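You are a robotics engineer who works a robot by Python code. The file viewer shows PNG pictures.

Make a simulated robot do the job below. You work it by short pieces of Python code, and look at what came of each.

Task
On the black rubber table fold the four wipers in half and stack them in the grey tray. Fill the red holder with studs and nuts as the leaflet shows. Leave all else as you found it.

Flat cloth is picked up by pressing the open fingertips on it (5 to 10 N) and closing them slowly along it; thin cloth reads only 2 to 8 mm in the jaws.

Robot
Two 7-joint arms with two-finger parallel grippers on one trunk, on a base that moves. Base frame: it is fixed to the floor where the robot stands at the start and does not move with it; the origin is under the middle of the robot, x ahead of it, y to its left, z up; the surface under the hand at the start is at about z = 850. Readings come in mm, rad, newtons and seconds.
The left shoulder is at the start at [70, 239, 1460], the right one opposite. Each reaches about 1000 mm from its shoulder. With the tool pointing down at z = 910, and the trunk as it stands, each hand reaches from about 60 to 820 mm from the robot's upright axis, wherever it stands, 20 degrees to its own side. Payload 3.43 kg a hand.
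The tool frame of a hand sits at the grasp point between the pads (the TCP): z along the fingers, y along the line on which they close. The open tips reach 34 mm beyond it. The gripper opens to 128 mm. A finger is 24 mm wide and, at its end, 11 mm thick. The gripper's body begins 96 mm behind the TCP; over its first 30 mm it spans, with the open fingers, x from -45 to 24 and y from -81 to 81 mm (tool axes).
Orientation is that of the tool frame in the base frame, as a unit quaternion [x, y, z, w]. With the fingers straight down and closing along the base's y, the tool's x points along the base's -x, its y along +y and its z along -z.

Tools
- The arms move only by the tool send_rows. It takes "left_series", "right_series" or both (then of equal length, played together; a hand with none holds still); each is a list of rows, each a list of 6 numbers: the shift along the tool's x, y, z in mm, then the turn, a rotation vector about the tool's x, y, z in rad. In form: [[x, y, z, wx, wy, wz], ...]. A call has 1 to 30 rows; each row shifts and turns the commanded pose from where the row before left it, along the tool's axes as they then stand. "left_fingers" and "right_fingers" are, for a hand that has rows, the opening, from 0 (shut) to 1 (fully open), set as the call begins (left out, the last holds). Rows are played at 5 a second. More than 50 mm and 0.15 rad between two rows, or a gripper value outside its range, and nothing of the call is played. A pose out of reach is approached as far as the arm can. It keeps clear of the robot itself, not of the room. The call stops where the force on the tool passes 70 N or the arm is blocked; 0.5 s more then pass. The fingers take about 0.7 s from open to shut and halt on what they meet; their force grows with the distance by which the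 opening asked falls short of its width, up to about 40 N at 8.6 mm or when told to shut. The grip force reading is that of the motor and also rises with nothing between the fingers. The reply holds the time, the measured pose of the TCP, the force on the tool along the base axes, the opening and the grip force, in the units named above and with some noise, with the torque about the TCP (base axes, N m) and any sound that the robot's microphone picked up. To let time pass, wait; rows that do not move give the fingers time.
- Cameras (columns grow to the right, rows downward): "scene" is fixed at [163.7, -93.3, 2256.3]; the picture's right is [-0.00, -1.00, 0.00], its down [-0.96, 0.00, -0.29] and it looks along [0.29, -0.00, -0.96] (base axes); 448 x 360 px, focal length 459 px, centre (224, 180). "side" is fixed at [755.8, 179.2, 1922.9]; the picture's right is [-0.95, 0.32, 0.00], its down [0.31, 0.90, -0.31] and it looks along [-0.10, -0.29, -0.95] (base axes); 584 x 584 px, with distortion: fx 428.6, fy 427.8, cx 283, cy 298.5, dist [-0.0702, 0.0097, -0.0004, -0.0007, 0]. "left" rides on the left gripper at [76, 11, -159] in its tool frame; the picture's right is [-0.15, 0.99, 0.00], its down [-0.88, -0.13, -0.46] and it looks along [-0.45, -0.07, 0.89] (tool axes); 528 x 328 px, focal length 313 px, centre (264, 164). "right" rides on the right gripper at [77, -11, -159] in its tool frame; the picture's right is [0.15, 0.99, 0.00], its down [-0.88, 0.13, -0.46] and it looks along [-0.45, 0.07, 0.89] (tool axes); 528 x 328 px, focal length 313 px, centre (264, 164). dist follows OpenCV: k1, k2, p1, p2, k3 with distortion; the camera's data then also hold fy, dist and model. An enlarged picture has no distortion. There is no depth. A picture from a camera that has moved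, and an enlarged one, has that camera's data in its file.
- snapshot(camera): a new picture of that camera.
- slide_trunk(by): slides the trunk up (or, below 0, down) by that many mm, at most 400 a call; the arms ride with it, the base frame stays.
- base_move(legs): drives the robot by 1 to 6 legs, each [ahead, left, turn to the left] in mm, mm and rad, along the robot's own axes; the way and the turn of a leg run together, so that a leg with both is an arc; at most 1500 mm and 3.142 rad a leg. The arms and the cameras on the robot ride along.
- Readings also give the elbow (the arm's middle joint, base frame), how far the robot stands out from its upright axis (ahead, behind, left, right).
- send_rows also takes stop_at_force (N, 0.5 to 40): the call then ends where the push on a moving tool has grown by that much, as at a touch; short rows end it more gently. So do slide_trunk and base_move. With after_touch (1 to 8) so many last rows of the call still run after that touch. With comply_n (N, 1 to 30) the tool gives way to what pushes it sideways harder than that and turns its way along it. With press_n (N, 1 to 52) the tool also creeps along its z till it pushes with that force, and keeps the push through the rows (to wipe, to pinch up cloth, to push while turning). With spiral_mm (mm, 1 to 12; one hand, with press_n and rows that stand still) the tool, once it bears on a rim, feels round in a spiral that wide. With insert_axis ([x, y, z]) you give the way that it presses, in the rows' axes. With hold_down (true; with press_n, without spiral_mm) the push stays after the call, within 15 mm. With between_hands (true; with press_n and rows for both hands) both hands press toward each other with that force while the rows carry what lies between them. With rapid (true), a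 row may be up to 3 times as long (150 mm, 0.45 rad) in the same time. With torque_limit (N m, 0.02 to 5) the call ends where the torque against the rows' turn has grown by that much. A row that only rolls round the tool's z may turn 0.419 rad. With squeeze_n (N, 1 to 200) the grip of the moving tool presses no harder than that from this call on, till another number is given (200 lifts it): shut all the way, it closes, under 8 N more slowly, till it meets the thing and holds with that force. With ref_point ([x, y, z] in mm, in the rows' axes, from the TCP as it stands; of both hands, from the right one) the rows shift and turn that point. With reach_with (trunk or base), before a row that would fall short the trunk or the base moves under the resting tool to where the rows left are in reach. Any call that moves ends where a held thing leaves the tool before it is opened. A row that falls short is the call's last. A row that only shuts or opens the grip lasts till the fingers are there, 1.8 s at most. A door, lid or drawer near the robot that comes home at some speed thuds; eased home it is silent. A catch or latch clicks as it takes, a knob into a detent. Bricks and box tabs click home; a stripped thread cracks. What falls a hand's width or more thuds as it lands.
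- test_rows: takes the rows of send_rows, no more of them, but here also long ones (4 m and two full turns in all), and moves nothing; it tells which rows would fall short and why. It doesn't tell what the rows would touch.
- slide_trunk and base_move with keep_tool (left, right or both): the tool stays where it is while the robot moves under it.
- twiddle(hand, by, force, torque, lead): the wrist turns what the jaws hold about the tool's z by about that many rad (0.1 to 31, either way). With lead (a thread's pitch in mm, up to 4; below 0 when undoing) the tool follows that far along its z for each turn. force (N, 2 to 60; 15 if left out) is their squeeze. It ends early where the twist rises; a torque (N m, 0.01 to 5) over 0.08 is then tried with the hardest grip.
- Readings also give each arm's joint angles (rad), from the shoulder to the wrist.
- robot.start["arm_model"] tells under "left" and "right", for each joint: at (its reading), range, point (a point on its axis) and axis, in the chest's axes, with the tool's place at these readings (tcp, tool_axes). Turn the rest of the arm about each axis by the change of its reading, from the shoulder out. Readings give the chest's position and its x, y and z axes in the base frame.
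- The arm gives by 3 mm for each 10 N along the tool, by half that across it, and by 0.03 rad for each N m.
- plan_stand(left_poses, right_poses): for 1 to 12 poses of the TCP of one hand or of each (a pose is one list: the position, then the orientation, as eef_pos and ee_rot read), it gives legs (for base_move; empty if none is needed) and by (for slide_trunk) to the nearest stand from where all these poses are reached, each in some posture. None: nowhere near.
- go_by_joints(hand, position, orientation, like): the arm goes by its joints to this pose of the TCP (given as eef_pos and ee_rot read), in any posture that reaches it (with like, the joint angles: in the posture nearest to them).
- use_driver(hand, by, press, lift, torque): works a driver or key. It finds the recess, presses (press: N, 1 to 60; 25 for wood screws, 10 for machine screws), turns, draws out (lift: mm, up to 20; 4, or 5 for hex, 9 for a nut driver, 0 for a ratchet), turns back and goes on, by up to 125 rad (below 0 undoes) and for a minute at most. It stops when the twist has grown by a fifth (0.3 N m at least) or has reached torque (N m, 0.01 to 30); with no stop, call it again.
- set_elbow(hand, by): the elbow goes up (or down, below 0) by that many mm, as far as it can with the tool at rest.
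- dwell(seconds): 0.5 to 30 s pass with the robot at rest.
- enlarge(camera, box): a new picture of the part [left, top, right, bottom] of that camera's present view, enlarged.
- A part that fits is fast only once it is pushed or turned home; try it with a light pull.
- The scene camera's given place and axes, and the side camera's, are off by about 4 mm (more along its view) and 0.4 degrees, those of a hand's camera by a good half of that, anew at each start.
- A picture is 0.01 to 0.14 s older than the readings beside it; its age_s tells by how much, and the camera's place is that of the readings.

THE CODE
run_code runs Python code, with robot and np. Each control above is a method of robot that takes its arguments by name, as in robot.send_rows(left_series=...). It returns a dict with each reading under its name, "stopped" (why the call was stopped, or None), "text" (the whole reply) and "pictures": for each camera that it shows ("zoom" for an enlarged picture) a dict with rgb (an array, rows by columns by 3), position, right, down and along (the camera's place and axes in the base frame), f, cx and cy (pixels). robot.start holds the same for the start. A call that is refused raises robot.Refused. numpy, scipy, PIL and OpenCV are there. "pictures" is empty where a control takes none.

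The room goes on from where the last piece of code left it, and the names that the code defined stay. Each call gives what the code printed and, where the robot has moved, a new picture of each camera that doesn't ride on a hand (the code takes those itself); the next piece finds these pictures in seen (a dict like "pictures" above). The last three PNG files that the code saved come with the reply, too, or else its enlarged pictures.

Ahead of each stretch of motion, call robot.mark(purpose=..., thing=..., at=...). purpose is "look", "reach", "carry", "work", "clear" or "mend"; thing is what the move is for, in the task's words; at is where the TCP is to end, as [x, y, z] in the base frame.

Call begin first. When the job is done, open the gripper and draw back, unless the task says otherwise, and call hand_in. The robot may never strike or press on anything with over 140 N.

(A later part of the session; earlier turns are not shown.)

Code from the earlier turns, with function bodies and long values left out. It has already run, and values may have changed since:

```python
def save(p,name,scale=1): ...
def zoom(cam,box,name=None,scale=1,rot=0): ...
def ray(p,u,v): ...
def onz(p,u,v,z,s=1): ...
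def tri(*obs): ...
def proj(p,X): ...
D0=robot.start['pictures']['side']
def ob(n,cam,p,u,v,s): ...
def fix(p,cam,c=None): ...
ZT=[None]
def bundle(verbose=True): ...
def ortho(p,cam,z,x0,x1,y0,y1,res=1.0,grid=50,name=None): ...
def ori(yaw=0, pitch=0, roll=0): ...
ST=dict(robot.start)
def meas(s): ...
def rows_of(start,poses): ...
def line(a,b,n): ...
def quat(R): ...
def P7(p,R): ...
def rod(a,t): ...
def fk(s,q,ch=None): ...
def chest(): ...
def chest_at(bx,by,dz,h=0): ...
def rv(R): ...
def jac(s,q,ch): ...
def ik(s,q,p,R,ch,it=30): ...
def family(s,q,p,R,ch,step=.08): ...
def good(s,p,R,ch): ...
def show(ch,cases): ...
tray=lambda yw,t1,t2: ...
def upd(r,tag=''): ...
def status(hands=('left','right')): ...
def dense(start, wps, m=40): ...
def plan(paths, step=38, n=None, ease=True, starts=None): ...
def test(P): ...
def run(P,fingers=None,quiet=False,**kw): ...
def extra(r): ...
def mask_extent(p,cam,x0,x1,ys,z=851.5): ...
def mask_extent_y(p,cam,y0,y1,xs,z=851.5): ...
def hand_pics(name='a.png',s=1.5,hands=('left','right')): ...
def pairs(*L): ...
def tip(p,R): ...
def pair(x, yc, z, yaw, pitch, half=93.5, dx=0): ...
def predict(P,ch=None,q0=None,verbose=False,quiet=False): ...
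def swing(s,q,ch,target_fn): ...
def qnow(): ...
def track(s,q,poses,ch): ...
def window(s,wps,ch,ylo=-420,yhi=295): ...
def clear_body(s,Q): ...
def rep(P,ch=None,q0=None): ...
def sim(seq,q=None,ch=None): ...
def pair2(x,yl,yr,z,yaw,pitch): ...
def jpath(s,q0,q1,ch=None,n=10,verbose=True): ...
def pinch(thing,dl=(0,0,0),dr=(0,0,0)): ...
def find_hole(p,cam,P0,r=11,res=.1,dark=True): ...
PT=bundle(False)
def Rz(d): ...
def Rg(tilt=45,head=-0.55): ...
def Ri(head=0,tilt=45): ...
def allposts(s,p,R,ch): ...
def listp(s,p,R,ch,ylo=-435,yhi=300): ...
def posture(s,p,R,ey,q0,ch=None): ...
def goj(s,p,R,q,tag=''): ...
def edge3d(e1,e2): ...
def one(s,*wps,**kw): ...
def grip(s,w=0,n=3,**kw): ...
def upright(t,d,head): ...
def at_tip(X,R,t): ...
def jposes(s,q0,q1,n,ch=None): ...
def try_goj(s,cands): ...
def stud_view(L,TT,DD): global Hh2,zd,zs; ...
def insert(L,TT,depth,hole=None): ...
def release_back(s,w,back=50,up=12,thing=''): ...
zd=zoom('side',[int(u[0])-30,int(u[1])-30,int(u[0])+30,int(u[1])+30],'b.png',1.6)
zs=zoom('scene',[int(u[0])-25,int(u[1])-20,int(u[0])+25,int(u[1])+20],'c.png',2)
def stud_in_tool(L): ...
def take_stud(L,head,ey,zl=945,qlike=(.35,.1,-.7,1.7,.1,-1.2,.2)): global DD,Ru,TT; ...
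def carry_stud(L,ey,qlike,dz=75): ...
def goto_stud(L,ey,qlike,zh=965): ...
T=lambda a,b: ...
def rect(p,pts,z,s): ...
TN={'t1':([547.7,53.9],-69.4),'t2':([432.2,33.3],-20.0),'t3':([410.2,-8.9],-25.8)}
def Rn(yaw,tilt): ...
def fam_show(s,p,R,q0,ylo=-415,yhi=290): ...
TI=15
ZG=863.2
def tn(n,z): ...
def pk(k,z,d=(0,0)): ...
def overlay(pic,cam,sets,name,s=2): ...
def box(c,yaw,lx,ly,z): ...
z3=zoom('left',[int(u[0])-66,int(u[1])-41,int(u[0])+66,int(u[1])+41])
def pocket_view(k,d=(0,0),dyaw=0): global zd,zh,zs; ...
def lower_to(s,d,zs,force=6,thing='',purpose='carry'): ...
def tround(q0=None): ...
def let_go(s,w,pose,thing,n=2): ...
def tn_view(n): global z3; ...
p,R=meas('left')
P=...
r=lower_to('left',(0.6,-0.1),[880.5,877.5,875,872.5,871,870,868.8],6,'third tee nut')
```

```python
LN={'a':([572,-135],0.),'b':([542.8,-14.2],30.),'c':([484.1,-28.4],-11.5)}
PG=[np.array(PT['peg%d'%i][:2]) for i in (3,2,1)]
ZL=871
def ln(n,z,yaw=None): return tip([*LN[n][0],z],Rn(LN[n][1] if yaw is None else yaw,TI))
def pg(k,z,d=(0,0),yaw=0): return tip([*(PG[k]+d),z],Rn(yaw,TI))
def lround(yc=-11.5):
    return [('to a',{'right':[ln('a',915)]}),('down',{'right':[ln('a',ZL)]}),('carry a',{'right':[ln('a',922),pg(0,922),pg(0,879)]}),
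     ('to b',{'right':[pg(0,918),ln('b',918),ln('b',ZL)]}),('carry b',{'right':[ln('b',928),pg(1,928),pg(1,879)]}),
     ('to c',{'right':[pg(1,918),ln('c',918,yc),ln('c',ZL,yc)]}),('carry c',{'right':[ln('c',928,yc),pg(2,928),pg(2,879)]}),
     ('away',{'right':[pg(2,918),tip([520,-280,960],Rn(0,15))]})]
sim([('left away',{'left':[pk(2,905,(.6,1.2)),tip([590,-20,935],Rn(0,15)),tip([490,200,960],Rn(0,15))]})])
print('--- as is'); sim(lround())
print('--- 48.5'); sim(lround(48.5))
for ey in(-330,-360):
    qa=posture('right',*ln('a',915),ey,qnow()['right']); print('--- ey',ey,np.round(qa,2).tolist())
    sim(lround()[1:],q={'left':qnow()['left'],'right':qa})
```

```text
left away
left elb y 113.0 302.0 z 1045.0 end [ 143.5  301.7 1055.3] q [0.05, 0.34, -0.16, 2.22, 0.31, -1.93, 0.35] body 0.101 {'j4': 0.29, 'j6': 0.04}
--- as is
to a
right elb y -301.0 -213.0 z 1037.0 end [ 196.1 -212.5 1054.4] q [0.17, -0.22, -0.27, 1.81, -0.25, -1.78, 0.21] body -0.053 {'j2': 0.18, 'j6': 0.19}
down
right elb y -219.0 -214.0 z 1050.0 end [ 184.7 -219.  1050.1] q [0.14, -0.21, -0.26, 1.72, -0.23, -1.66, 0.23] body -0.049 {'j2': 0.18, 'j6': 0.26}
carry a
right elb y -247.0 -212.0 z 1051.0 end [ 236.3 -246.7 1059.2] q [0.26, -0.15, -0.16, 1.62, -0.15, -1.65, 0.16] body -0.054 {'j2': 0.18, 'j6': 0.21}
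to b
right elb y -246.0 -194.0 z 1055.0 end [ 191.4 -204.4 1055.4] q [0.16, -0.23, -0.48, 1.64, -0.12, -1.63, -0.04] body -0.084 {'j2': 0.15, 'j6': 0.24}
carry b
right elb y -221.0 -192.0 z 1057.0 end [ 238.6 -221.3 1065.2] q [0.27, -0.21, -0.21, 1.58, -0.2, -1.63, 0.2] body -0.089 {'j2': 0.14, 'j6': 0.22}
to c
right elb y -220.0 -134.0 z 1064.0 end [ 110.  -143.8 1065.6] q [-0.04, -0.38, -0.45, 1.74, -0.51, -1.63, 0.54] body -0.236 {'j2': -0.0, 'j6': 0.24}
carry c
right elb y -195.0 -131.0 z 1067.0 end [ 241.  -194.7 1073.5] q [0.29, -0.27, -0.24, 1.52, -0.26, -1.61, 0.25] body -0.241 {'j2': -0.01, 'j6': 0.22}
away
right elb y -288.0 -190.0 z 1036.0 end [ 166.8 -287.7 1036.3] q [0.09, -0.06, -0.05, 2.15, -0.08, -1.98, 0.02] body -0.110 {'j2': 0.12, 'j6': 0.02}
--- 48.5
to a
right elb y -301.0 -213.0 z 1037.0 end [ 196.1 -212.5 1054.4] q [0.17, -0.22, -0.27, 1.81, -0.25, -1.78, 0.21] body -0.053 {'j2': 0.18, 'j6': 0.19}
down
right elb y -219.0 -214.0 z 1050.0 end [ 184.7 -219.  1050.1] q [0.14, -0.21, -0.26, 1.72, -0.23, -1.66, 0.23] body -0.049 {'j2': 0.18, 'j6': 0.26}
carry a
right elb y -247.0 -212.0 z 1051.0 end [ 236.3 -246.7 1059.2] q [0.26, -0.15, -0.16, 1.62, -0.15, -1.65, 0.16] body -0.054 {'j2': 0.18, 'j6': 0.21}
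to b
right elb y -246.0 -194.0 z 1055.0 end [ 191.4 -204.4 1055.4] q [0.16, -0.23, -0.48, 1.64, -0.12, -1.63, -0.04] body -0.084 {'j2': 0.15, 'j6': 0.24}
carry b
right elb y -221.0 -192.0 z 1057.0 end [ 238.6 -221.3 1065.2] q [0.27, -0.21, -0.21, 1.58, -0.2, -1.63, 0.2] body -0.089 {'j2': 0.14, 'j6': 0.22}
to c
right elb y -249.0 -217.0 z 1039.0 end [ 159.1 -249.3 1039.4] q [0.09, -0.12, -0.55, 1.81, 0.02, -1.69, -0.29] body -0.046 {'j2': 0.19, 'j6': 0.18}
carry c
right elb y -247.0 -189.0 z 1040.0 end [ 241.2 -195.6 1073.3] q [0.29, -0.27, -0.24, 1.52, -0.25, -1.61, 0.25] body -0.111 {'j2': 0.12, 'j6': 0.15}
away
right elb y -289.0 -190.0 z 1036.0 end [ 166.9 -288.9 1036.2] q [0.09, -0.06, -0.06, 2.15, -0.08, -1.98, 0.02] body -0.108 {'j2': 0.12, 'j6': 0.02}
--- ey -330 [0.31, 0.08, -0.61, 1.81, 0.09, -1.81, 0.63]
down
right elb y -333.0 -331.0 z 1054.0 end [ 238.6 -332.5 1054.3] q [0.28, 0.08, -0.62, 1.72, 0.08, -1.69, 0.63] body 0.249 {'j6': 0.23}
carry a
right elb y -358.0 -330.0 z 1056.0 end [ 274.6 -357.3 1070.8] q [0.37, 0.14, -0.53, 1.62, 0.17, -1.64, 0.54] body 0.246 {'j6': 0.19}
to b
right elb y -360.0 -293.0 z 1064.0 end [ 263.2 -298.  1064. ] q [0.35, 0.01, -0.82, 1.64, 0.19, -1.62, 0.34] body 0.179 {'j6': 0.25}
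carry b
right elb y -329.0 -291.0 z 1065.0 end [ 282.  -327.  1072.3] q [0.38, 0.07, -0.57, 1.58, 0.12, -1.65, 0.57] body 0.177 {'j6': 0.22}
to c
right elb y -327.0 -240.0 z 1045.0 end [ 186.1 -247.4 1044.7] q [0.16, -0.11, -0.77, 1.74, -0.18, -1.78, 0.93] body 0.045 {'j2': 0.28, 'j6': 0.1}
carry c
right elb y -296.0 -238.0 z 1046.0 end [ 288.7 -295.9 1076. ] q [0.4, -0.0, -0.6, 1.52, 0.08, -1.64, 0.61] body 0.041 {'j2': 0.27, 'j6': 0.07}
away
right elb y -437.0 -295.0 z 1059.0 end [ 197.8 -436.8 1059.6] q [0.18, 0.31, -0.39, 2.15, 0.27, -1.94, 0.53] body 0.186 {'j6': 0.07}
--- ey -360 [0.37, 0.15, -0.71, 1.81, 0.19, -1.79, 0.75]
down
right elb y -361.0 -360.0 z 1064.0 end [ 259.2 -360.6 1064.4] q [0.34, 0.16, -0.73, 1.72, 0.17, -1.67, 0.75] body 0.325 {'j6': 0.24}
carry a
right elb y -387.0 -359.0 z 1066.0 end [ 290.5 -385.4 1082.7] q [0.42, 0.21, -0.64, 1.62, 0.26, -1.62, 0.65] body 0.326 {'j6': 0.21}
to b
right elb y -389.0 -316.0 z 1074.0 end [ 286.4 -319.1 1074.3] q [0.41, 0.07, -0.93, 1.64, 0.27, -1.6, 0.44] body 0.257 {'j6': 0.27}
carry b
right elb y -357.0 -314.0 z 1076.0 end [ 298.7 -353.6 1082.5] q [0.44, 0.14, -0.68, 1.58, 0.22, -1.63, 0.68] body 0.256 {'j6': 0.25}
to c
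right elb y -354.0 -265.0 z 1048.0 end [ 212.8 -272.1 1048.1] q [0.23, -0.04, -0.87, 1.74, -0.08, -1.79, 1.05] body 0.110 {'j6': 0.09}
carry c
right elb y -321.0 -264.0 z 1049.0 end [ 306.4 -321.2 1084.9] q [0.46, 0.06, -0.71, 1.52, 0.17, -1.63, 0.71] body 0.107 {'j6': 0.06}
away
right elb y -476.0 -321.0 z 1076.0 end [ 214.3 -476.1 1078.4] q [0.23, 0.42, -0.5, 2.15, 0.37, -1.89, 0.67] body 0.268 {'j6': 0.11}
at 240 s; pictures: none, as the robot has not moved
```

```python
for tgt,yaw,ti in (([560,215,945],0,8),([560,215,945],12,8),([540,215,945],15,5),([580,220,945],10,8)):
    print(tgt,yaw,ti); sim([('left away',{'left':[pk(2,905,(.6,1.2)),tip([605,-20,928],Rn(0,14)),tip(tgt,Rn(yaw,ti))]})])
TL=8
def ln(n,z,yaw=None): return tip([*LN[n][0],z],Rn(LN[n][1] if yaw is None else yaw,TL))
def pg(k,z,d=(0,0),yaw=0): return tip([*(PG[k]+d),z],Rn(yaw,TL))
for ey in(-345,-360):
    qa=posture('right',*ln('a',915),ey,qnow()['right']); print('--- ey',ey,np.round(qa,2).tolist())
    sim(lround()[1:-1],q={'left':qnow()['left'],'right':qa})
jpath('right',qnow()['right'],qa)
```

```text
[560, 215, 945] 0 8
left away
left elb y 113.0 290.0 z 1059.0 end [ 224.9  290.1 1070.3] q [0.25, 0.31, -0.16, 1.92, 0.35, -1.96, 0.27] body 0.101 {'j6': 0.04}
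[560, 215, 945] 12 8
left away
left elb y 113.0 268.0 z 1057.0 end [ 225.5  267.6 1063.8] q [0.25, 0.26, -0.13, 1.92, 0.26, -1.99, 0.41] body 0.101 {'j6': 0.02}
[540, 215, 945] 15 5
left away
left elb y 113.0 262.0 z 1055.0 end [ 220.5  261.6 1060.6] q [0.23, 0.24, -0.1, 1.94, 0.26, -2.06, 0.45] body 0.101 {'j6': -0.05}
[580, 220, 945] 10 8
left away
left elb y 114.0 272.0 z 1061.0 end [ 241.5  271.8 1070.7] q [0.29, 0.27, -0.13, 1.86, 0.28, -1.97, 0.38] body 0.101 {'j6': 0.04}
--- ey -345 [0.41, 0.11, -0.66, 1.73, 0.26, -1.87, 0.71]
down
right elb y -345.0 -344.0 z 1071.0 end [ 277.6 -344.7 1071.1] q [0.38, 0.12, -0.67, 1.64, 0.24, -1.76, 0.7] body 0.294 {'j6': 0.16}
carry a
right elb y -370.0 -343.0 z 1073.0 end [ 310.9 -368.6 1091.2] q [0.47, 0.17, -0.6, 1.53, 0.32, -1.71, 0.59] body 0.297 {'j6': 0.12}
to b
right elb y -371.0 -292.0 z 1084.0 end [ 302.8 -294.7 1083.5] q [0.46, 0.01, -0.89, 1.55, 0.31, -1.7, 0.4] body 0.213 {'j6': 0.18}
carry b
right elb y -340.0 -290.0 z 1085.0 end [ 318.4 -337.5 1092.5] q [0.48, 0.1, -0.63, 1.48, 0.28, -1.71, 0.63] body 0.212 {'j6': 0.16}
to c
right elb y -338.0 -257.0 z 1053.0 end [ 226.8 -263.2 1053.4] q [0.26, -0.07, -0.8, 1.69, 0.02, -1.85, 1.01] body 0.086 {'j6': 0.03}
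carry c
right elb y -307.0 -255.0 z 1055.0 end [ 325.6 -306.2 1096.6] q [0.51, 0.03, -0.67, 1.43, 0.25, -1.7, 0.66] body 0.083 {'j6': 0.0}
--- ey -360 [0.44, 0.15, -0.72, 1.73, 0.32, -1.86, 0.77]
down
right elb y -360.0 -359.0 z 1078.0 end [ 288.5 -359.3 1077.8] q [0.41, 0.15, -0.74, 1.64, 0.3, -1.74, 0.76] body 0.342 {'j6': 0.18}
carry a
right elb y -386.0 -359.0 z 1080.0 end [ 319.2 -382.9 1098.5] q [0.49, 0.21, -0.66, 1.53, 0.38, -1.69, 0.65] body 0.346 {'j6': 0.14}
to b
right elb y -386.0 -304.0 z 1090.0 end [ 315.  -305.1 1090. ] q [0.49, 0.04, -0.95, 1.55, 0.37, -1.68, 0.45] body 0.251 {'j6': 0.2}
carry b
right elb y -355.0 -302.0 z 1092.0 end [ 327.1 -351.1 1099.1] q [0.51, 0.13, -0.7, 1.48, 0.34, -1.69, 0.68] body 0.252 {'j6': 0.18}
to c
right elb y -353.0 -271.0 z 1057.0 end [ 241.3 -276.7 1056.9] q [0.3, -0.03, -0.86, 1.69, 0.09, -1.84, 1.08] body 0.122 {'j6': 0.04}
carry c
right elb y -320.0 -270.0 z 1058.0 end [ 334.8 -319.1 1102.4] q [0.53, 0.06, -0.73, 1.43, 0.3, -1.69, 0.72] body 0.119 {'j6': 0.01}
  tip [ 566.  -289.5  947.3] elb [ 176.2 -308.1 1037.1] hand y -371.0 -209.0 zmin 1061.0 body 0.16 j6 -1.81
  tip [ 575.9 -263.4  949. ] elb [ 189.9 -312.9 1039.9] hand y -349.0 -186.0 zmin 1061.0 body 0.17 j6 -1.82
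  tip [ 582.8 -239.   949.8] elb [ 203.3 -317.9 1043.2] hand y -327.0 -165.0 zmin 1061.0 body 0.19 j6 -1.82
  tip [ 587.2 -216.5  949.5] elb [ 216.5 -322.8 1046.9] hand y -307.0 -145.0 zmin 1060.0 body 0.21 j6 -1.83
  tip [ 589.4 -196.4  948. ] elb [ 229.5 -327.8 1051. ] hand y -288.0 -126.0 zmin 1059.0 body 0.22 j6 -1.83
  tip [ 589.5 -178.7  945.3] elb [ 242.1 -332.8 1055.6] hand y -271.0 -109.0 zmin 1057.0 body 0.24 j6 -1.84
  tip [ 588.  -163.8  941.3] elb [ 254.5 -337.9 1060.6] hand y -256.0 -93.0 zmin 1055.0 body 0.26 j6 -1.84
  tip [ 585.2 -151.9  936.2] elb [ 266.5 -343.  1065.9] hand y -243.0 -80.0 zmin 1052.0 body 0.27 j6 -1.84
  tip [ 581.4 -143.1  930. ] elb [ 278.2 -348.2 1071.6] hand y -231.0 -69.0 zmin 1049.0 body 0.30 j6 -1.85
  tip [ 576.9 -137.4  922.8] elb [ 289.6 -353.5 1077.7] hand y -223.0 -60.0 zmin 1045.0 body 0.32 j6 -1.85
  tip [ 571.9 -135.1  915. ] elb [ 300.7 -358.9 1084.2] hand y -216.0 -54.0 zmin 1040.0 body 0.35 j6 -1.86
at 240 s; pictures: none, as the robot has not moved
```

```python
for tgt,yaw,ti in (([560,215,945],5,20),([540,215,950],10,22),([520,210,955],10,25)):
    print(tgt,yaw,ti); sim([('left away',{'left':[pk(2,905,(.6,1.2)),tip([605,-20,928],Rn(0,16)),tip(tgt,Rn(yaw,ti))]})])
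TL=20
for ey in(-355,-370):
    qa=posture('right',*ln('a',915),ey,qnow()['right']); print('--- ey',ey,np.round(qa,2).tolist())
    sim(lround()[1:-1],q={'left':qnow()['left'],'right':qa})
jpath('right',qnow()['right'],qa)
```

```text
[560, 215, 945] 5 20
left away
left elb y 114.0 298.0 z 1050.0 end [ 173.9  298.3 1059.2] q [0.12, 0.33, -0.17, 2.05, 0.26, -1.76, 0.38] body 0.101 {'j6': 0.17}
[540, 215, 950] 10 22
left away
left elb y 114.0 293.0 z 1046.0 end [ 151.2  292.6 1053.3] q [0.06, 0.32, -0.17, 2.13, 0.19, -1.77, 0.46] body 0.101 {'j6': 0.16}
[520, 210, 955] 10 25
left away
left elb y 114.0 297.0 z 1044.0 end [ 123.2  297.1 1051.8] q [-0.0, 0.33, -0.19, 2.22, 0.15, -1.74, 0.49] body 0.101 {'j4': 0.3, 'j6': 0.17}
--- ey -355 [0.3, 0.14, -0.69, 1.86, 0.08, -1.74, 0.72]
down
right elb y -357.0 -355.0 z 1054.0 end [ 233.9 -356.6 1054.4] q [0.27, 0.14, -0.7, 1.77, 0.06, -1.61, 0.72] body 0.311 {}
carry a
right elb y -383.0 -354.0 z 1056.0 end [ 266.7 -382.1 1070.7] q [0.35, 0.2, -0.62, 1.68, 0.16, -1.56, 0.63] body 0.309 {'j6': 0.26}
to b
right elb y -386.0 -320.0 z 1063.0 end [ 261.4 -325.2 1062.9] q [0.35, 0.08, -0.89, 1.7, 0.19, -1.53, 0.41] body 0.247 {}
carry b
right elb y -354.0 -318.0 z 1064.0 end [ 275.  -350.5 1070.3] q [0.37, 0.13, -0.65, 1.63, 0.12, -1.57, 0.66] body 0.245 {}
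to c
right elb y -351.0 -257.0 z 1042.0 end [ 186.6 -264.7 1042.3] q [0.17, -0.06, -0.86, 1.76, -0.22, -1.74, 1.02] body 0.091 {'j6': 0.14}
carry c
right elb y -318.0 -256.0 z 1043.0 end [ 282.2 -317.8 1072.2] q [0.39, 0.05, -0.69, 1.58, 0.07, -1.58, 0.69] body 0.088 {'j6': 0.11}
--- ey -370 [0.34, 0.18, -0.75, 1.86, 0.13, -1.73, 0.79]
down
right elb y -372.0 -372.0 z 1061.0 end [ 247.  -372.2 1061. ] q [0.31, 0.19, -0.77, 1.77, 0.1, -1.61, 0.79] body 0.353 {}
carry a
right elb y -400.0 -371.0 z 1063.0 end [ 277.  -398.  1078.5] q [0.38, 0.24, -0.68, 1.68, 0.21, -1.55, 0.69] body 0.351 {'j6': 0.27}
to b
right elb y -402.0 -333.0 z 1070.0 end [ 275.6 -336.8 1069.6] q [0.39, 0.11, -0.96, 1.7, 0.23, -1.51, 0.47] body 0.291 {}
carry b
right elb y -370.0 -331.0 z 1071.0 end [ 285.8 -365.5 1077.1] q [0.4, 0.17, -0.72, 1.63, 0.16, -1.57, 0.72] body 0.290 {}
to c
right elb y -366.0 -271.0 z 1045.0 end [ 203.1 -278.  1044.8] q [0.21, -0.03, -0.92, 1.76, -0.17, -1.75, 1.09] body 0.126 {'j6': 0.13}
carry c
right elb y -332.0 -270.0 z 1046.0 end [ 293.5 -332.1 1078.2] q [0.42, 0.09, -0.75, 1.58, 0.12, -1.57, 0.75] body 0.123 {'j6': 0.1}
  tip [ 566.  -289.5  947.3] elb [ 176.2 -308.1 1037.1] hand y -371.0 -209.0 zmin 1061.0 body 0.16 j6 -1.81
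  tip [ 575.4 -268.2  950.2] elb [ 185.5 -314.1 1038.9] hand y -351.0 -189.0 zmin 1062.0 body 0.18 j6 -1.81
  tip [ 582.4 -247.5  952. ] elb [ 194.7 -320.2 1041. ] hand y -332.0 -169.0 zmin 1063.0 body 0.20 j6 -1.80
  tip [ 587.1 -227.8  952.4] elb [ 203.7 -326.3 1043.4] hand y -313.0 -150.0 zmin 1062.0 body 0.21 j6 -1.79
  tip [ 589.8 -209.3  951.4] elb [ 212.4 -332.5 1046. ] hand y -295.0 -133.0 zmin 1061.0 body 0.23 j6 -1.78
  tip [ 590.6 -192.1  948.9] elb [ 220.9 -338.7 1048.8] hand y -278.0 -116.0 zmin 1058.0 body 0.25 j6 -1.77
  tip [ 589.6 -176.7  945. ] elb [ 229.2 -345.  1051.8] hand y -262.0 -100.0 zmin 1055.0 body 0.27 j6 -1.76
  tip [ 587.  -163.1  939.5] elb [ 237.3 -351.3 1055.1] hand y -248.0 -86.0 zmin 1050.0 body 0.29 j6 -1.76
  tip [ 583.1 -151.5  932.6] elb [ 245.1 -357.8 1058.5] hand y -236.0 -73.0 zmin 1044.0 body 0.31 j6 -1.75
  tip [ 578.  -142.1  924.4] elb [ 252.7 -364.3 1062.2] hand y -225.0 -63.0 zmin 1037.0 body 0.33 j6 -1.74
  tip [ 571.9 -135.2  914.9] elb [ 260.  -370.9 1066. ] hand y -216.0 -54.0 zmin 1029.0 body 0.35 j6 -1.73
at 240 s; pictures: none, as the robot has not moved
```

```python
p,R=meas('left')
P=one('left',pk(2,905,(.6,1.2)),tip([608,-20,928],Rn(1,16)),tip([570,205,945],Rn(12,20)),step=35)
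P={'left':[(p+[0,0,.8],R)]*2+P['left']}; rep(P); test(P)
print([np.round(p+34*R[:,2]).tolist() for p,R in P['left']])
robot.mark(purpose='clear',thing='third tee nut',at=list(map(float,P['left'][-1][0])))
r=run(P,fingers={'left':28}); extra(r)
def hexa(c,yaw,z,af=19):
    r=af/2/np.cos(np.pi/6); return [np.r_[c[0]+r*np.cos(np.radians(yaw+60*i)),c[1]+r*np.sin(np.radians(yaw+60*i)),z] for i in range(6)]
def circ(c,r,z): return [np.r_[c[0]+r*np.cos(a),c[1]+r*np.sin(a),z] for a in np.linspace(0,2*np.pi,24,endpoint=False)]
ims=[]; ZZ={}
for n in 'abc':
    c,y=LN[n]; u=proj(fix(D0,'side'),[*c,875])[0]; z=zoom('side',[int(u[0])-12,int(u[1])-12,int(u[0])+12,int(u[1])+12]); ZZ[n]=z
    ims.append(overlay(z,'side',[(hexa(c,y,887.6),(0,255,0)),(circ(c,5.1,887.6),(0,255,255))],None,.8))
save(np.hstack(ims),'a.png')
u=proj(fix(D0,'side'),[630,-80,865])[0]; zoom('side',[int(u[0])-60,int(u[1])-60,int(u[0])+60,int(u[1])+60],'c.png',1.6);
```

```text
left elb y 113.0 274.0 z 1050.0 end [ 186.8  274.  1054.5] q [0.15, 0.28, -0.19, 2.03, 0.17, -1.8, 0.47] body 0.100 {'j6': 0.16}
test: every row is in reach
[[631.0, -55.0, 872.0], [631.0, -55.0, 872.0], [631.0, -55.0, 885.0], [631.0, -55.0, 907.0], [613.0, -30.0, 925.0], [602.0, -1.0, 931.0], [593.0, 28.0, 935.0], [586.0, 59.0, 939.0], [579.0, 91.0, 941.0], [574.0, 126.0, 943.0], [571.0, 162.0, 944.0], [570.0, 191.0, 945.0], [570.0, 205.0, 945.0]]
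left p [558.5 203.3 974.6] F [ 0.6 -0.7  0.1] w 27.7 gf 0.1 elb [184.0, 274.0, 1053.0] q [0.14, 0.28, -0.18, 2.04, 0.16, -1.8, 0.47]
t 243.7 base [24.8, -79.5, 0.003] chest [29.6, -77.1, 1458.0] out [560.0, 300.0, 420.0, 300.0] stopped None
["left joints allow a turn about the tool's z of: [5.061, -1.396]", 'stops so far: 3']
at 244 s; pictures: scene, side, a.png, c.png
```

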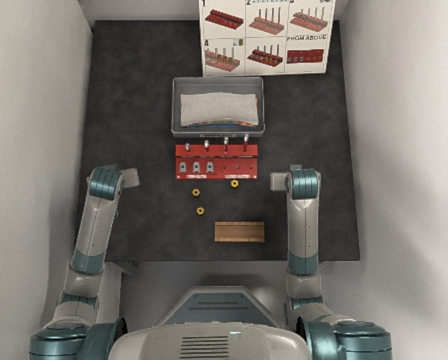

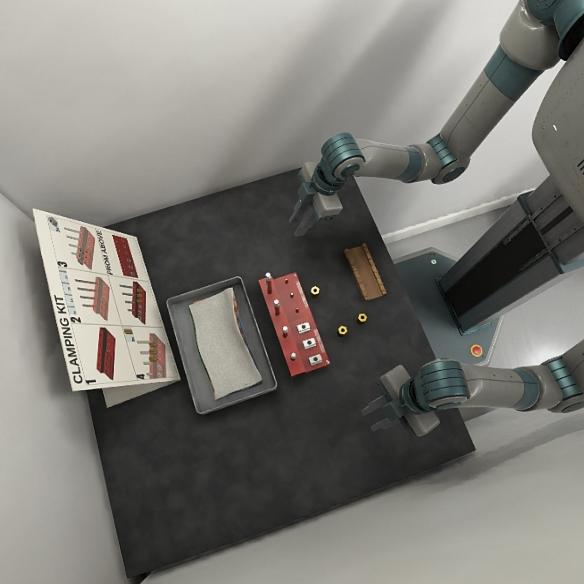

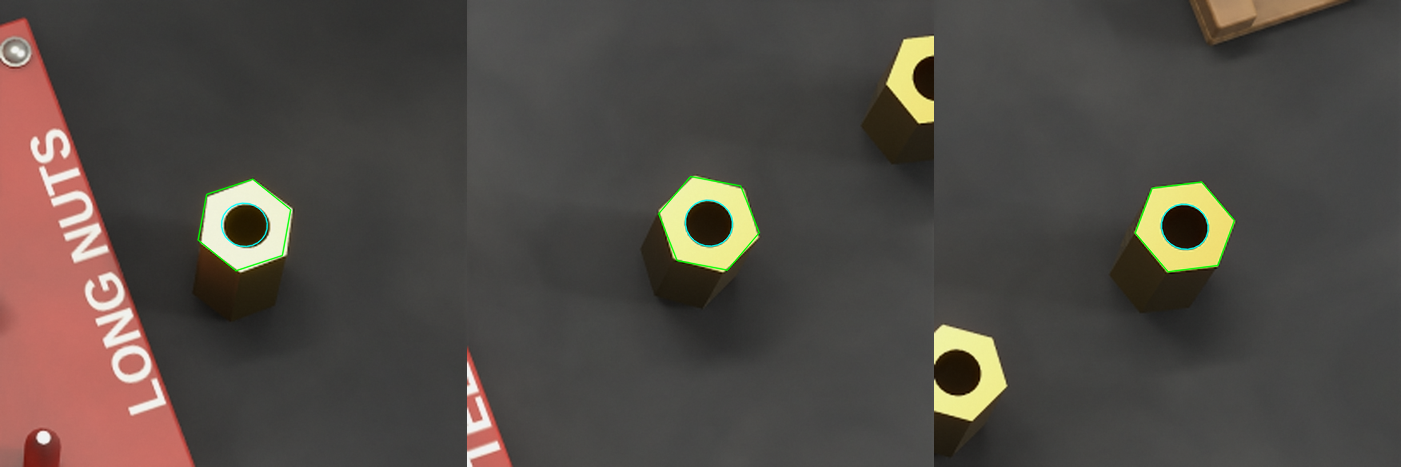

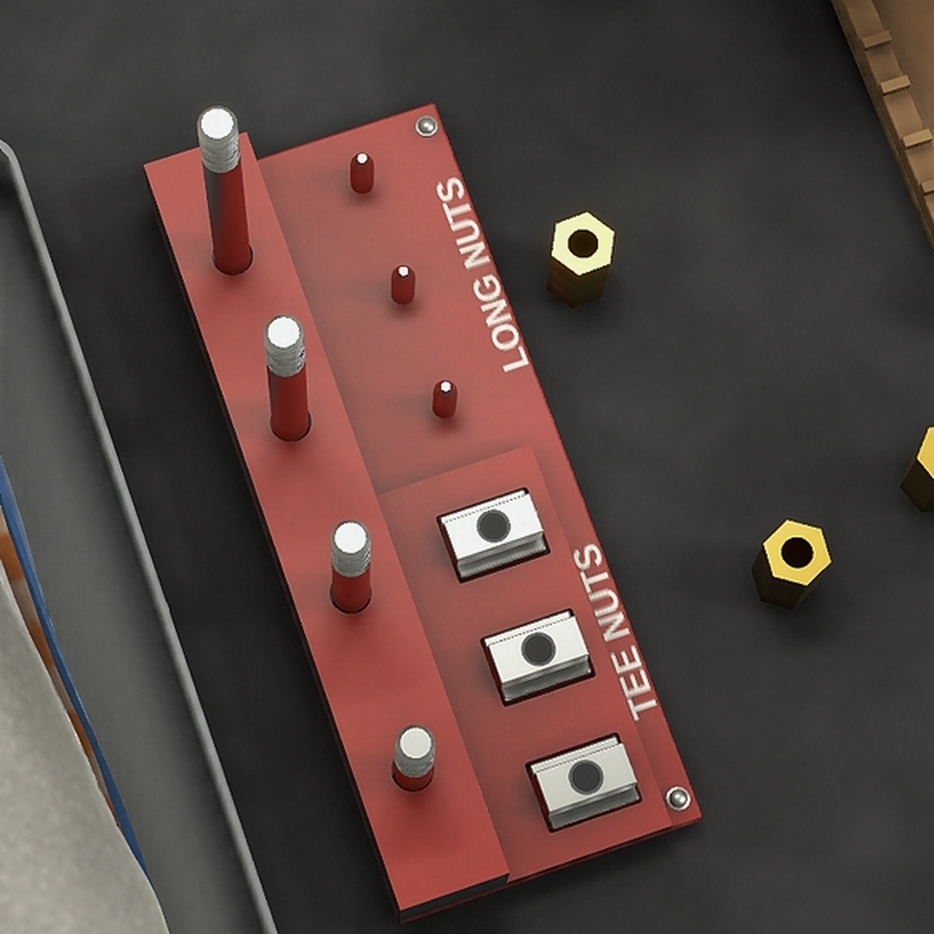

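```python
LN['a']=([571.8,-134.8],-1.)
p,R=ln('a',908); qa=posture('right',p,R,-360,qnow()['right']); print(np.round(qa,2).tolist())
robot.mark(purpose='reach',thing='first long nut',at=list(map(float,p)))
goj('right',p,R,qa)
def ln_view(n):
    global z3
    c,y=LN[n]; Hr=robot.snapshot(camera='right')['pictures']['right']
    u=proj(fix(Hr,'right'),[*c,875])[0]; z3=zoom('right',[int(u[0])-66,int(u[1])-41,int(u[0])+66,int(u[1])+41])
    overlay(z3,'right',[(hexa(c,y,887.6),(0,255,0)),(circ(c,5.1,887.6),(0,255,255)),(hexa(c,y,850.5),(255,0,0))],'a.png'); save(Hr['rgb'],'b.png',1.5)
    p,R=meas('right'); print('tips',p+34*R[:,2])
ln_view('a')
```

```text
[0.31, 0.16, -0.72, 1.85, 0.09, -1.72, 0.76]
right p [ 560.1 -134.5  939.4] F [ 0.2 -1.2  0.1] w 27.7 gf 0.0 elb [245.0, -358.0, 1058.0] q [0.3, 0.15, -0.71, 1.86, 0.07, -1.73, 0.74]
t 245.8 base [24.8, -79.5, 0.003] chest [29.8, -77.0, 1458.8] out [560.0, 300.0, 420.0, 350.0] stopped None
['stops so far: 3']
tips [ 571.7 -134.7  907.5]
at 246 s; pictures: scene, side, a.png, b.png
```

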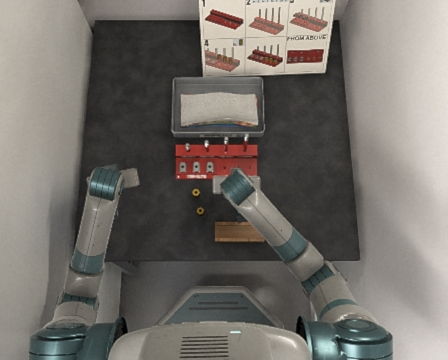

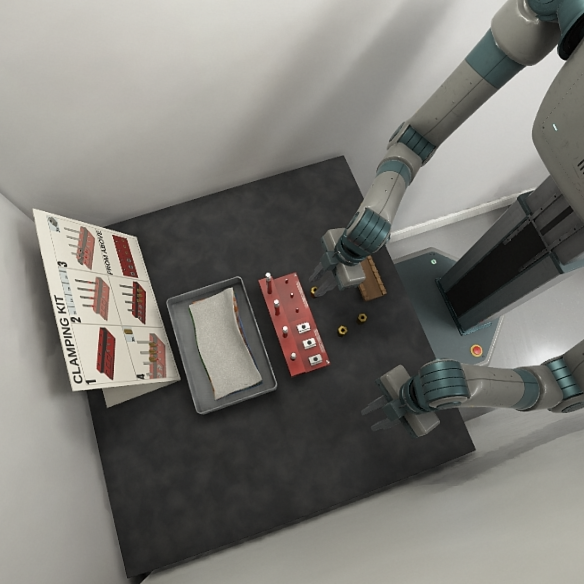

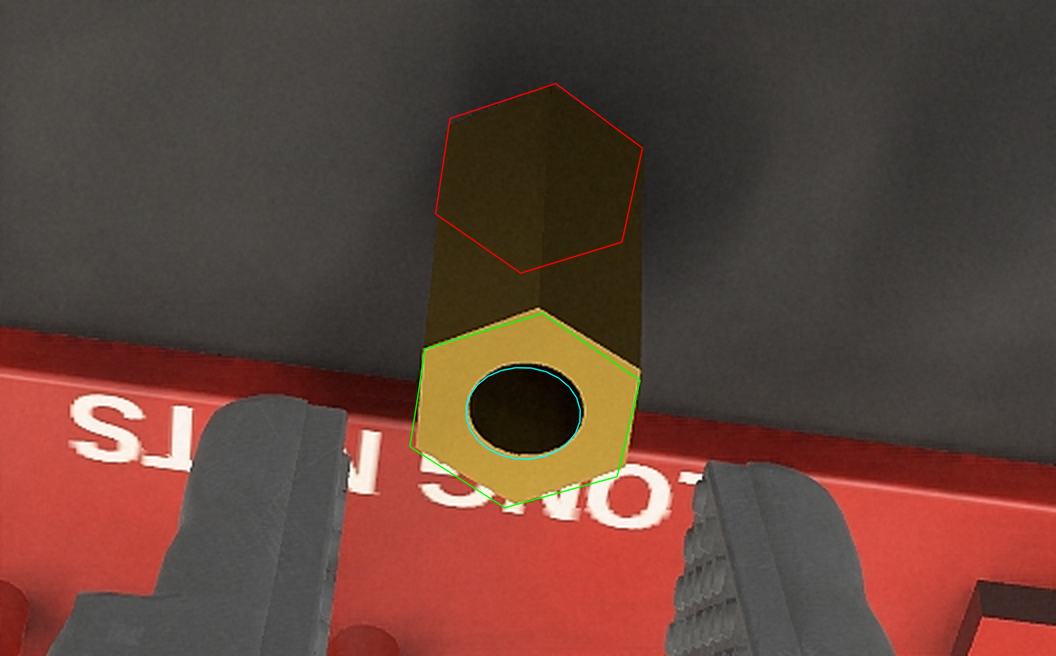

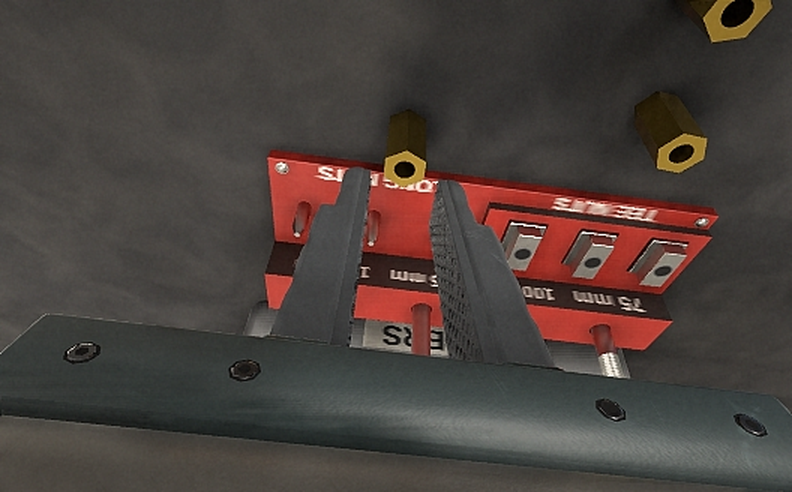

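```python
FW=2.5
def ln(n,z,yaw=None):
    y=LN[n][1] if yaw is None else yaw
    return tip(np.r_[LN[n][0],z]+Rz(y)@[FW,0,0],Rn(y,TL))
def pg(k,z,d=(0,0),yaw=0): return tip(np.r_[PG[k]+d,z]+Rz(yaw)@[FW,0,0],Rn(yaw,TL))
LN['a']=([571.6,-134.7],0.5)
def grab_ln(n,thing):
    global NB,NA,NX,ZT
    P=one('right',ln(n,ZL),n=3); rep(P)
    robot.mark(purpose='reach',thing=thing,at=list(map(float,P['right'][-1][0])))
    r=run(P); r=grip('right',0,3,squeeze_n=30)
    p,R=meas('right'); t=p+34*R[:,2]; print('tips',t); ZT=t[2]
    b=R.T@(np.r_[LN[n][0],850.5]-p); b[1]=(R.T@(t-p))[1]; NB=b; NA=R.T@np.array([0,0,1.]); print(NB,NA)
    ln_view(n)
grab_ln('a','first long nut')
```

```text
right elb y -360.0 -358.0 z 1057.0 end [ 238.1 -360.2 1056.9] q [0.28, 0.16, -0.72, 1.76, 0.08, -1.61, 0.73] body 0.321 {}
right p [ 562.5 -134.8  902.9] F [ 0.  -1.2 -0.1] w 27.7 gf 0.1 elb [236.0, -359.0, 1055.0] q [0.27, 0.15, -0.72, 1.78, 0.06, -1.62, 0.74]
t 247.0 base [24.8, -79.5, 0.003] chest [29.8, -76.9, 1458.8] out [560.0, 300.0, 420.0, 360.0] stopped None
right p [ 562.2 -134.7  903.1] F [ 0.6 -0.6 -0.2] w 18.5 gf 27.4 elb [236.0, -360.0, 1055.0] q [0.27, 0.15, -0.71, 1.78, 0.07, -1.62, 0.73]
t 248.0 base [24.8, -79.5, 0.003] chest [29.8, -76.8, 1458.8] out [560.0, 300.0, 420.0, 360.0] stopped None
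["right joints allow a turn about the tool's z of: [1.222, -5.236]", 'stops so far: 3']
tips [ 573.8 -134.6  871.1]
[ 9.1 -0.  52.7] [-0.3  0.  -0.9]
tips [ 573.8 -134.6  871.1]
at 248 s; pictures: scene, side, a.png, b.png
```

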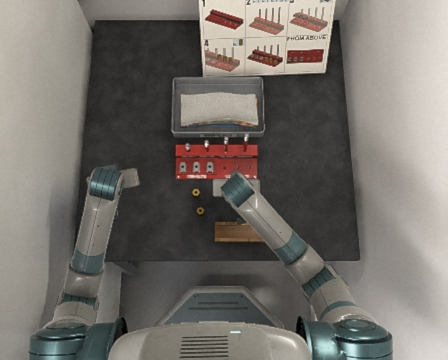

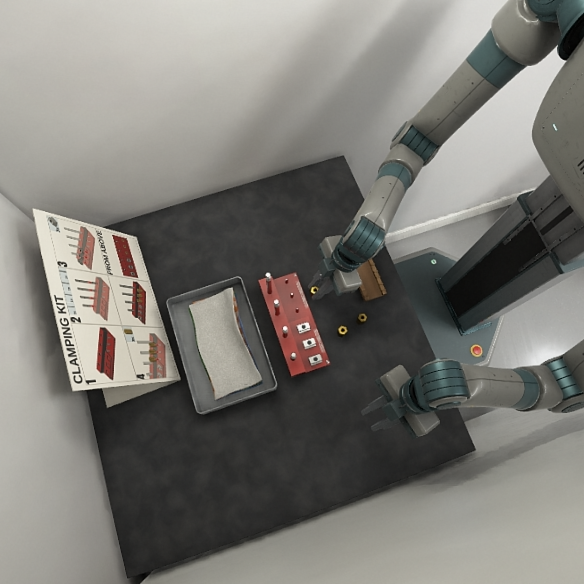

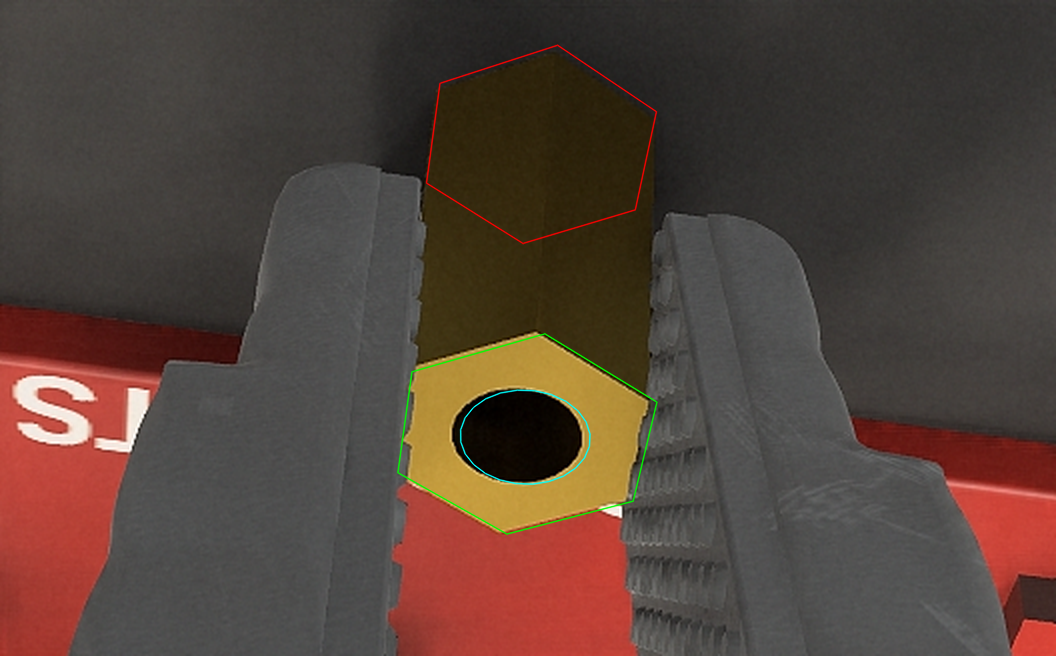

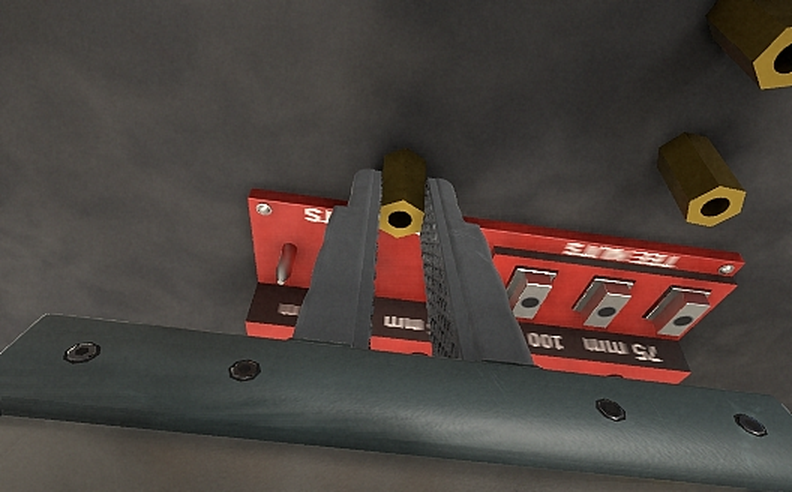

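```python
def nut_pose(xy,zb,yaw=0):
    R=Rn(yaw,TL); return (np.r_[xy,zb]-R@NB,R)
def peg_view(k):
    global zh,zd,zs
    p,R=meas('right'); b=p+R@NB; ax=R@NA; yaw=np.degrees(np.arctan2(-R[0,1],R[1,1])); X=np.r_[PG[k],882.2]
    Hr=robot.snapshot(camera='right')['pictures']['right']
    u=proj(fix(Hr,'right'),(b+ax*15+X-[0,0,10])/2)[0]; zh=zoom('right',[int(u[0])-80,int(u[1])-50,int(u[0])+80,int(u[1])+50])
    u=proj(fix(D0,'side'),X+[0,0,10])[0]; zd=zoom('side',[int(u[0])-20,int(u[1])-20,int(u[0])+20,int(u[1])+20])
    t=b+ax*37.1
    sets=[(circ(PG[k],4.3,858.5),(0,255,255)),(circ(PG[k],1.7,882.2),(0,255,255)),(hexa(t,yaw,t[2]),(0,255,0)),(circ(t,5.1,t[2]),(0,255,0)),(hexa(b,yaw,b[2]),(255,255,0))]
    for j in range(3):
        if j!=k: sets+=[(circ(PG[j],4.3,858.5),(0,255,255)),(circ(PG[j],1.7,882.2),(0,255,255))]
    overlay(zh,'right',sets,'a.png'); overlay(zd,'side',sets,'b.png',1.6); save(zh['rgb'],'c.png',2)
    print('nut bottom',b,'axis',np.round(ax,3).tolist(),'yaw %.1f'%yaw,'off',b[:2]-PG[k])
P=one('right',nut_pose(LN['a'][0],880,.5),nut_pose([590,-152],898),nut_pose(PG[0],899),nut_pose(PG[0],888),step=22); rep(P); test(P)
print([np.round(p+R@NB).tolist() for p,R in P['right']])
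robot.mark(purpose='carry',thing='first long nut',at=list(map(float,P['right'][-1][0])))
r=run(P); extra(r); peg_view(0)
```

```text
right elb y -385.0 -359.0 z 1057.0 end [ 277.9 -385.3 1077.1] q [0.38, 0.21, -0.62, 1.73, 0.19, -1.64, 0.64] body 0.322 {'j6': 0.29}
test: every row is in reach
[[572.0, -135.0, 859.0], [572.0, -135.0, 874.0], [577.0, -139.0, 890.0], [592.0, -154.0, 898.0], [610.0, -171.0, 899.0], [627.0, -186.0, 899.0], [630.0, -189.0, 897.0], [630.0, -189.0, 888.0]]
right p [ 621.1 -189.2  941.1] F [ 0.5 -1.1 -0.7] w 18.5 gf 27.7 elb [278.0, -388.0, 1076.0] q [0.38, 0.22, -0.62, 1.75, 0.18, -1.65, 0.65]
t 250.0 base [24.8, -79.5, 0.003] chest [30.2, -77.2, 1458.9] out [620.0, 300.0, 420.0, 390.0] stopped None
["right joints allow a turn about the tool's z of: [1.396, -5.061]", 'stops so far: 3']
nut bottom [ 630.7 -189.3  888.5] axis [-0.004, 0.006, 1.0] yaw 0.1 off [ 0.9 -0.6]
at 250 s; pictures: scene, side, a.png, b.png, c.png
```

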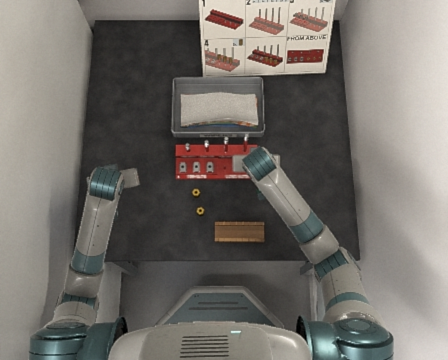

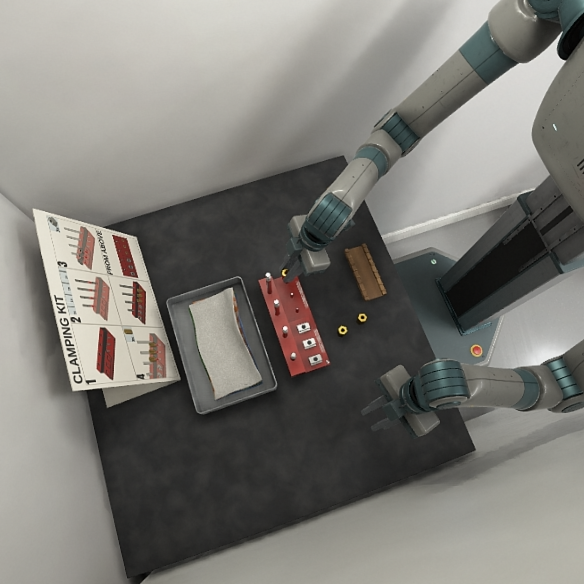

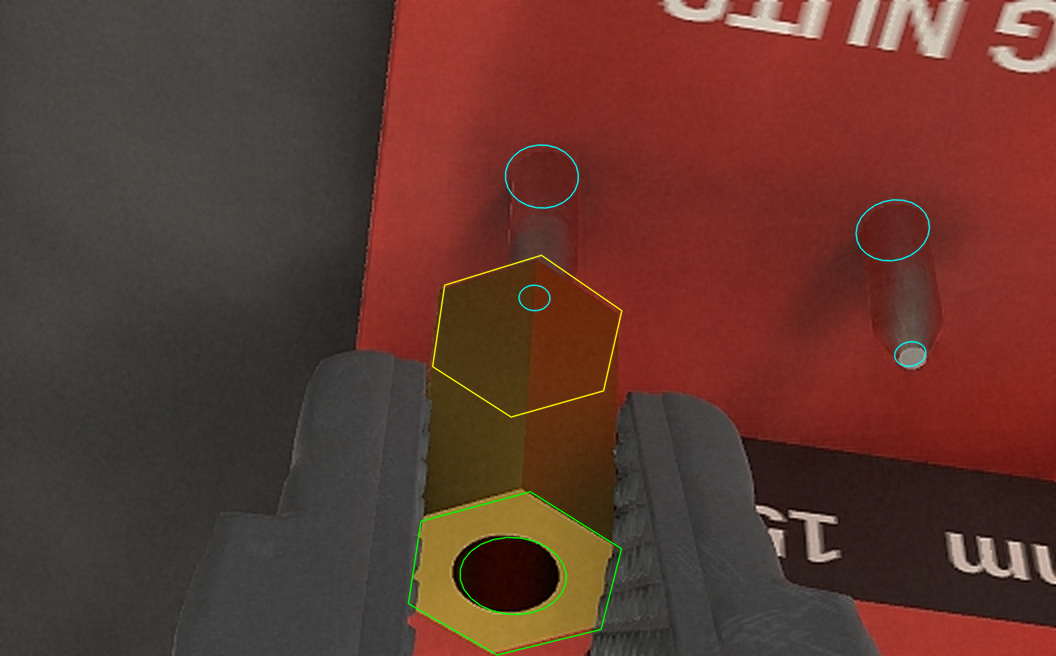

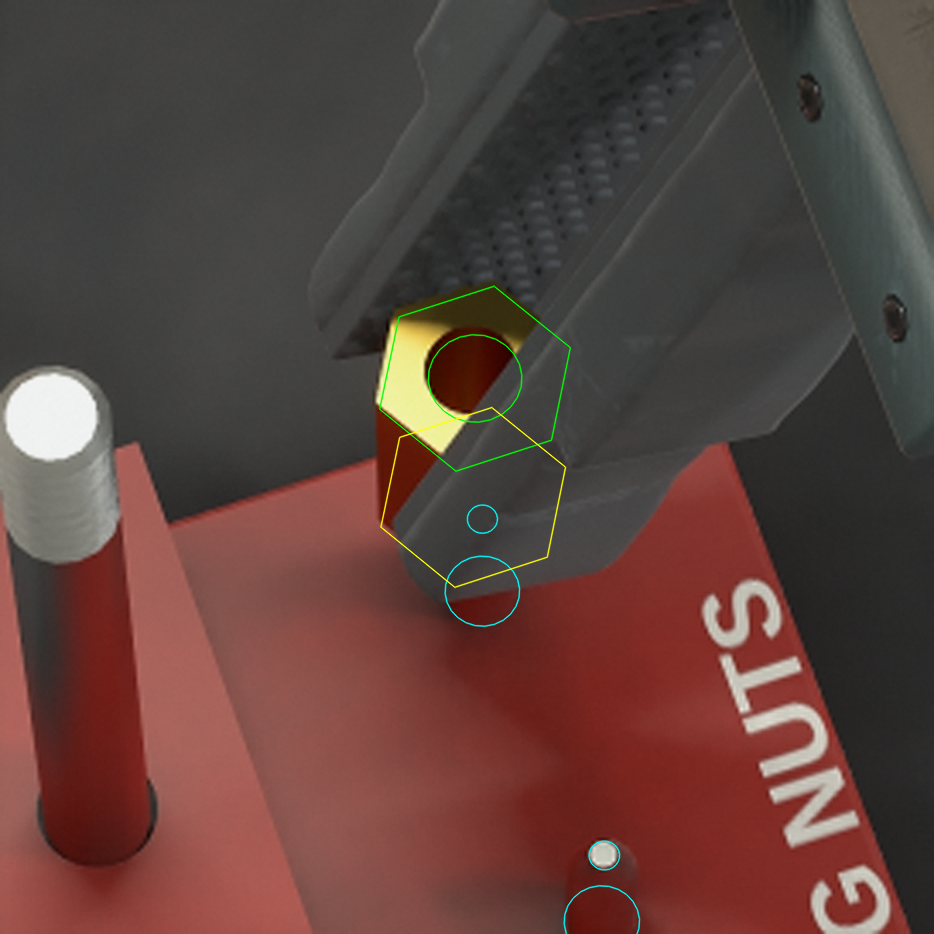

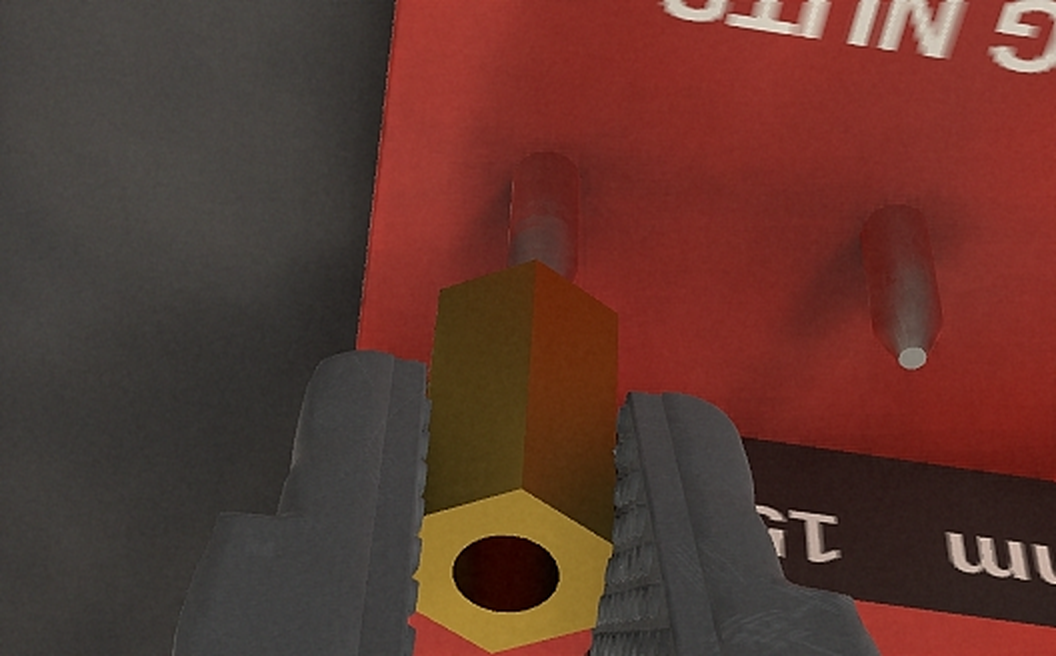

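```python
zs=lambda: [ZT+z-850.5 for z in (884,879,874,869,864.5,861,859,857.6,856.4)]
r=lower_to('right',(-1.0,1.4),zs(),6,'first long nut')
peg_view(0)
```

```text
right p [ 619.8 -187.1  911. ] F [-0.1 -1.6  2.5] w 18.5 gf 27.3 elb [269.0, -385.0, 1072.0] q [0.35, 0.21, -0.63, 1.69, 0.16, -1.57, 0.64]
t 252.0 base [24.8, -79.5, 0.003] chest [29.8, -77.2, 1459.0] out [620.0, 300.0, 420.0, 380.0] stopped None
["right joints allow a turn about the tool's z of: [1.396, -5.061]", 'stops so far: 3']
tips [ 631.5 -187.2  879.1]
nut bottom [ 629.4 -187.3  858.4] axis [-0.004, 0.008, 1.0] yaw 0.1 off [-0.4  1.4]
at 252 s; pictures: scene, side, a.png, b.png, c.png
```

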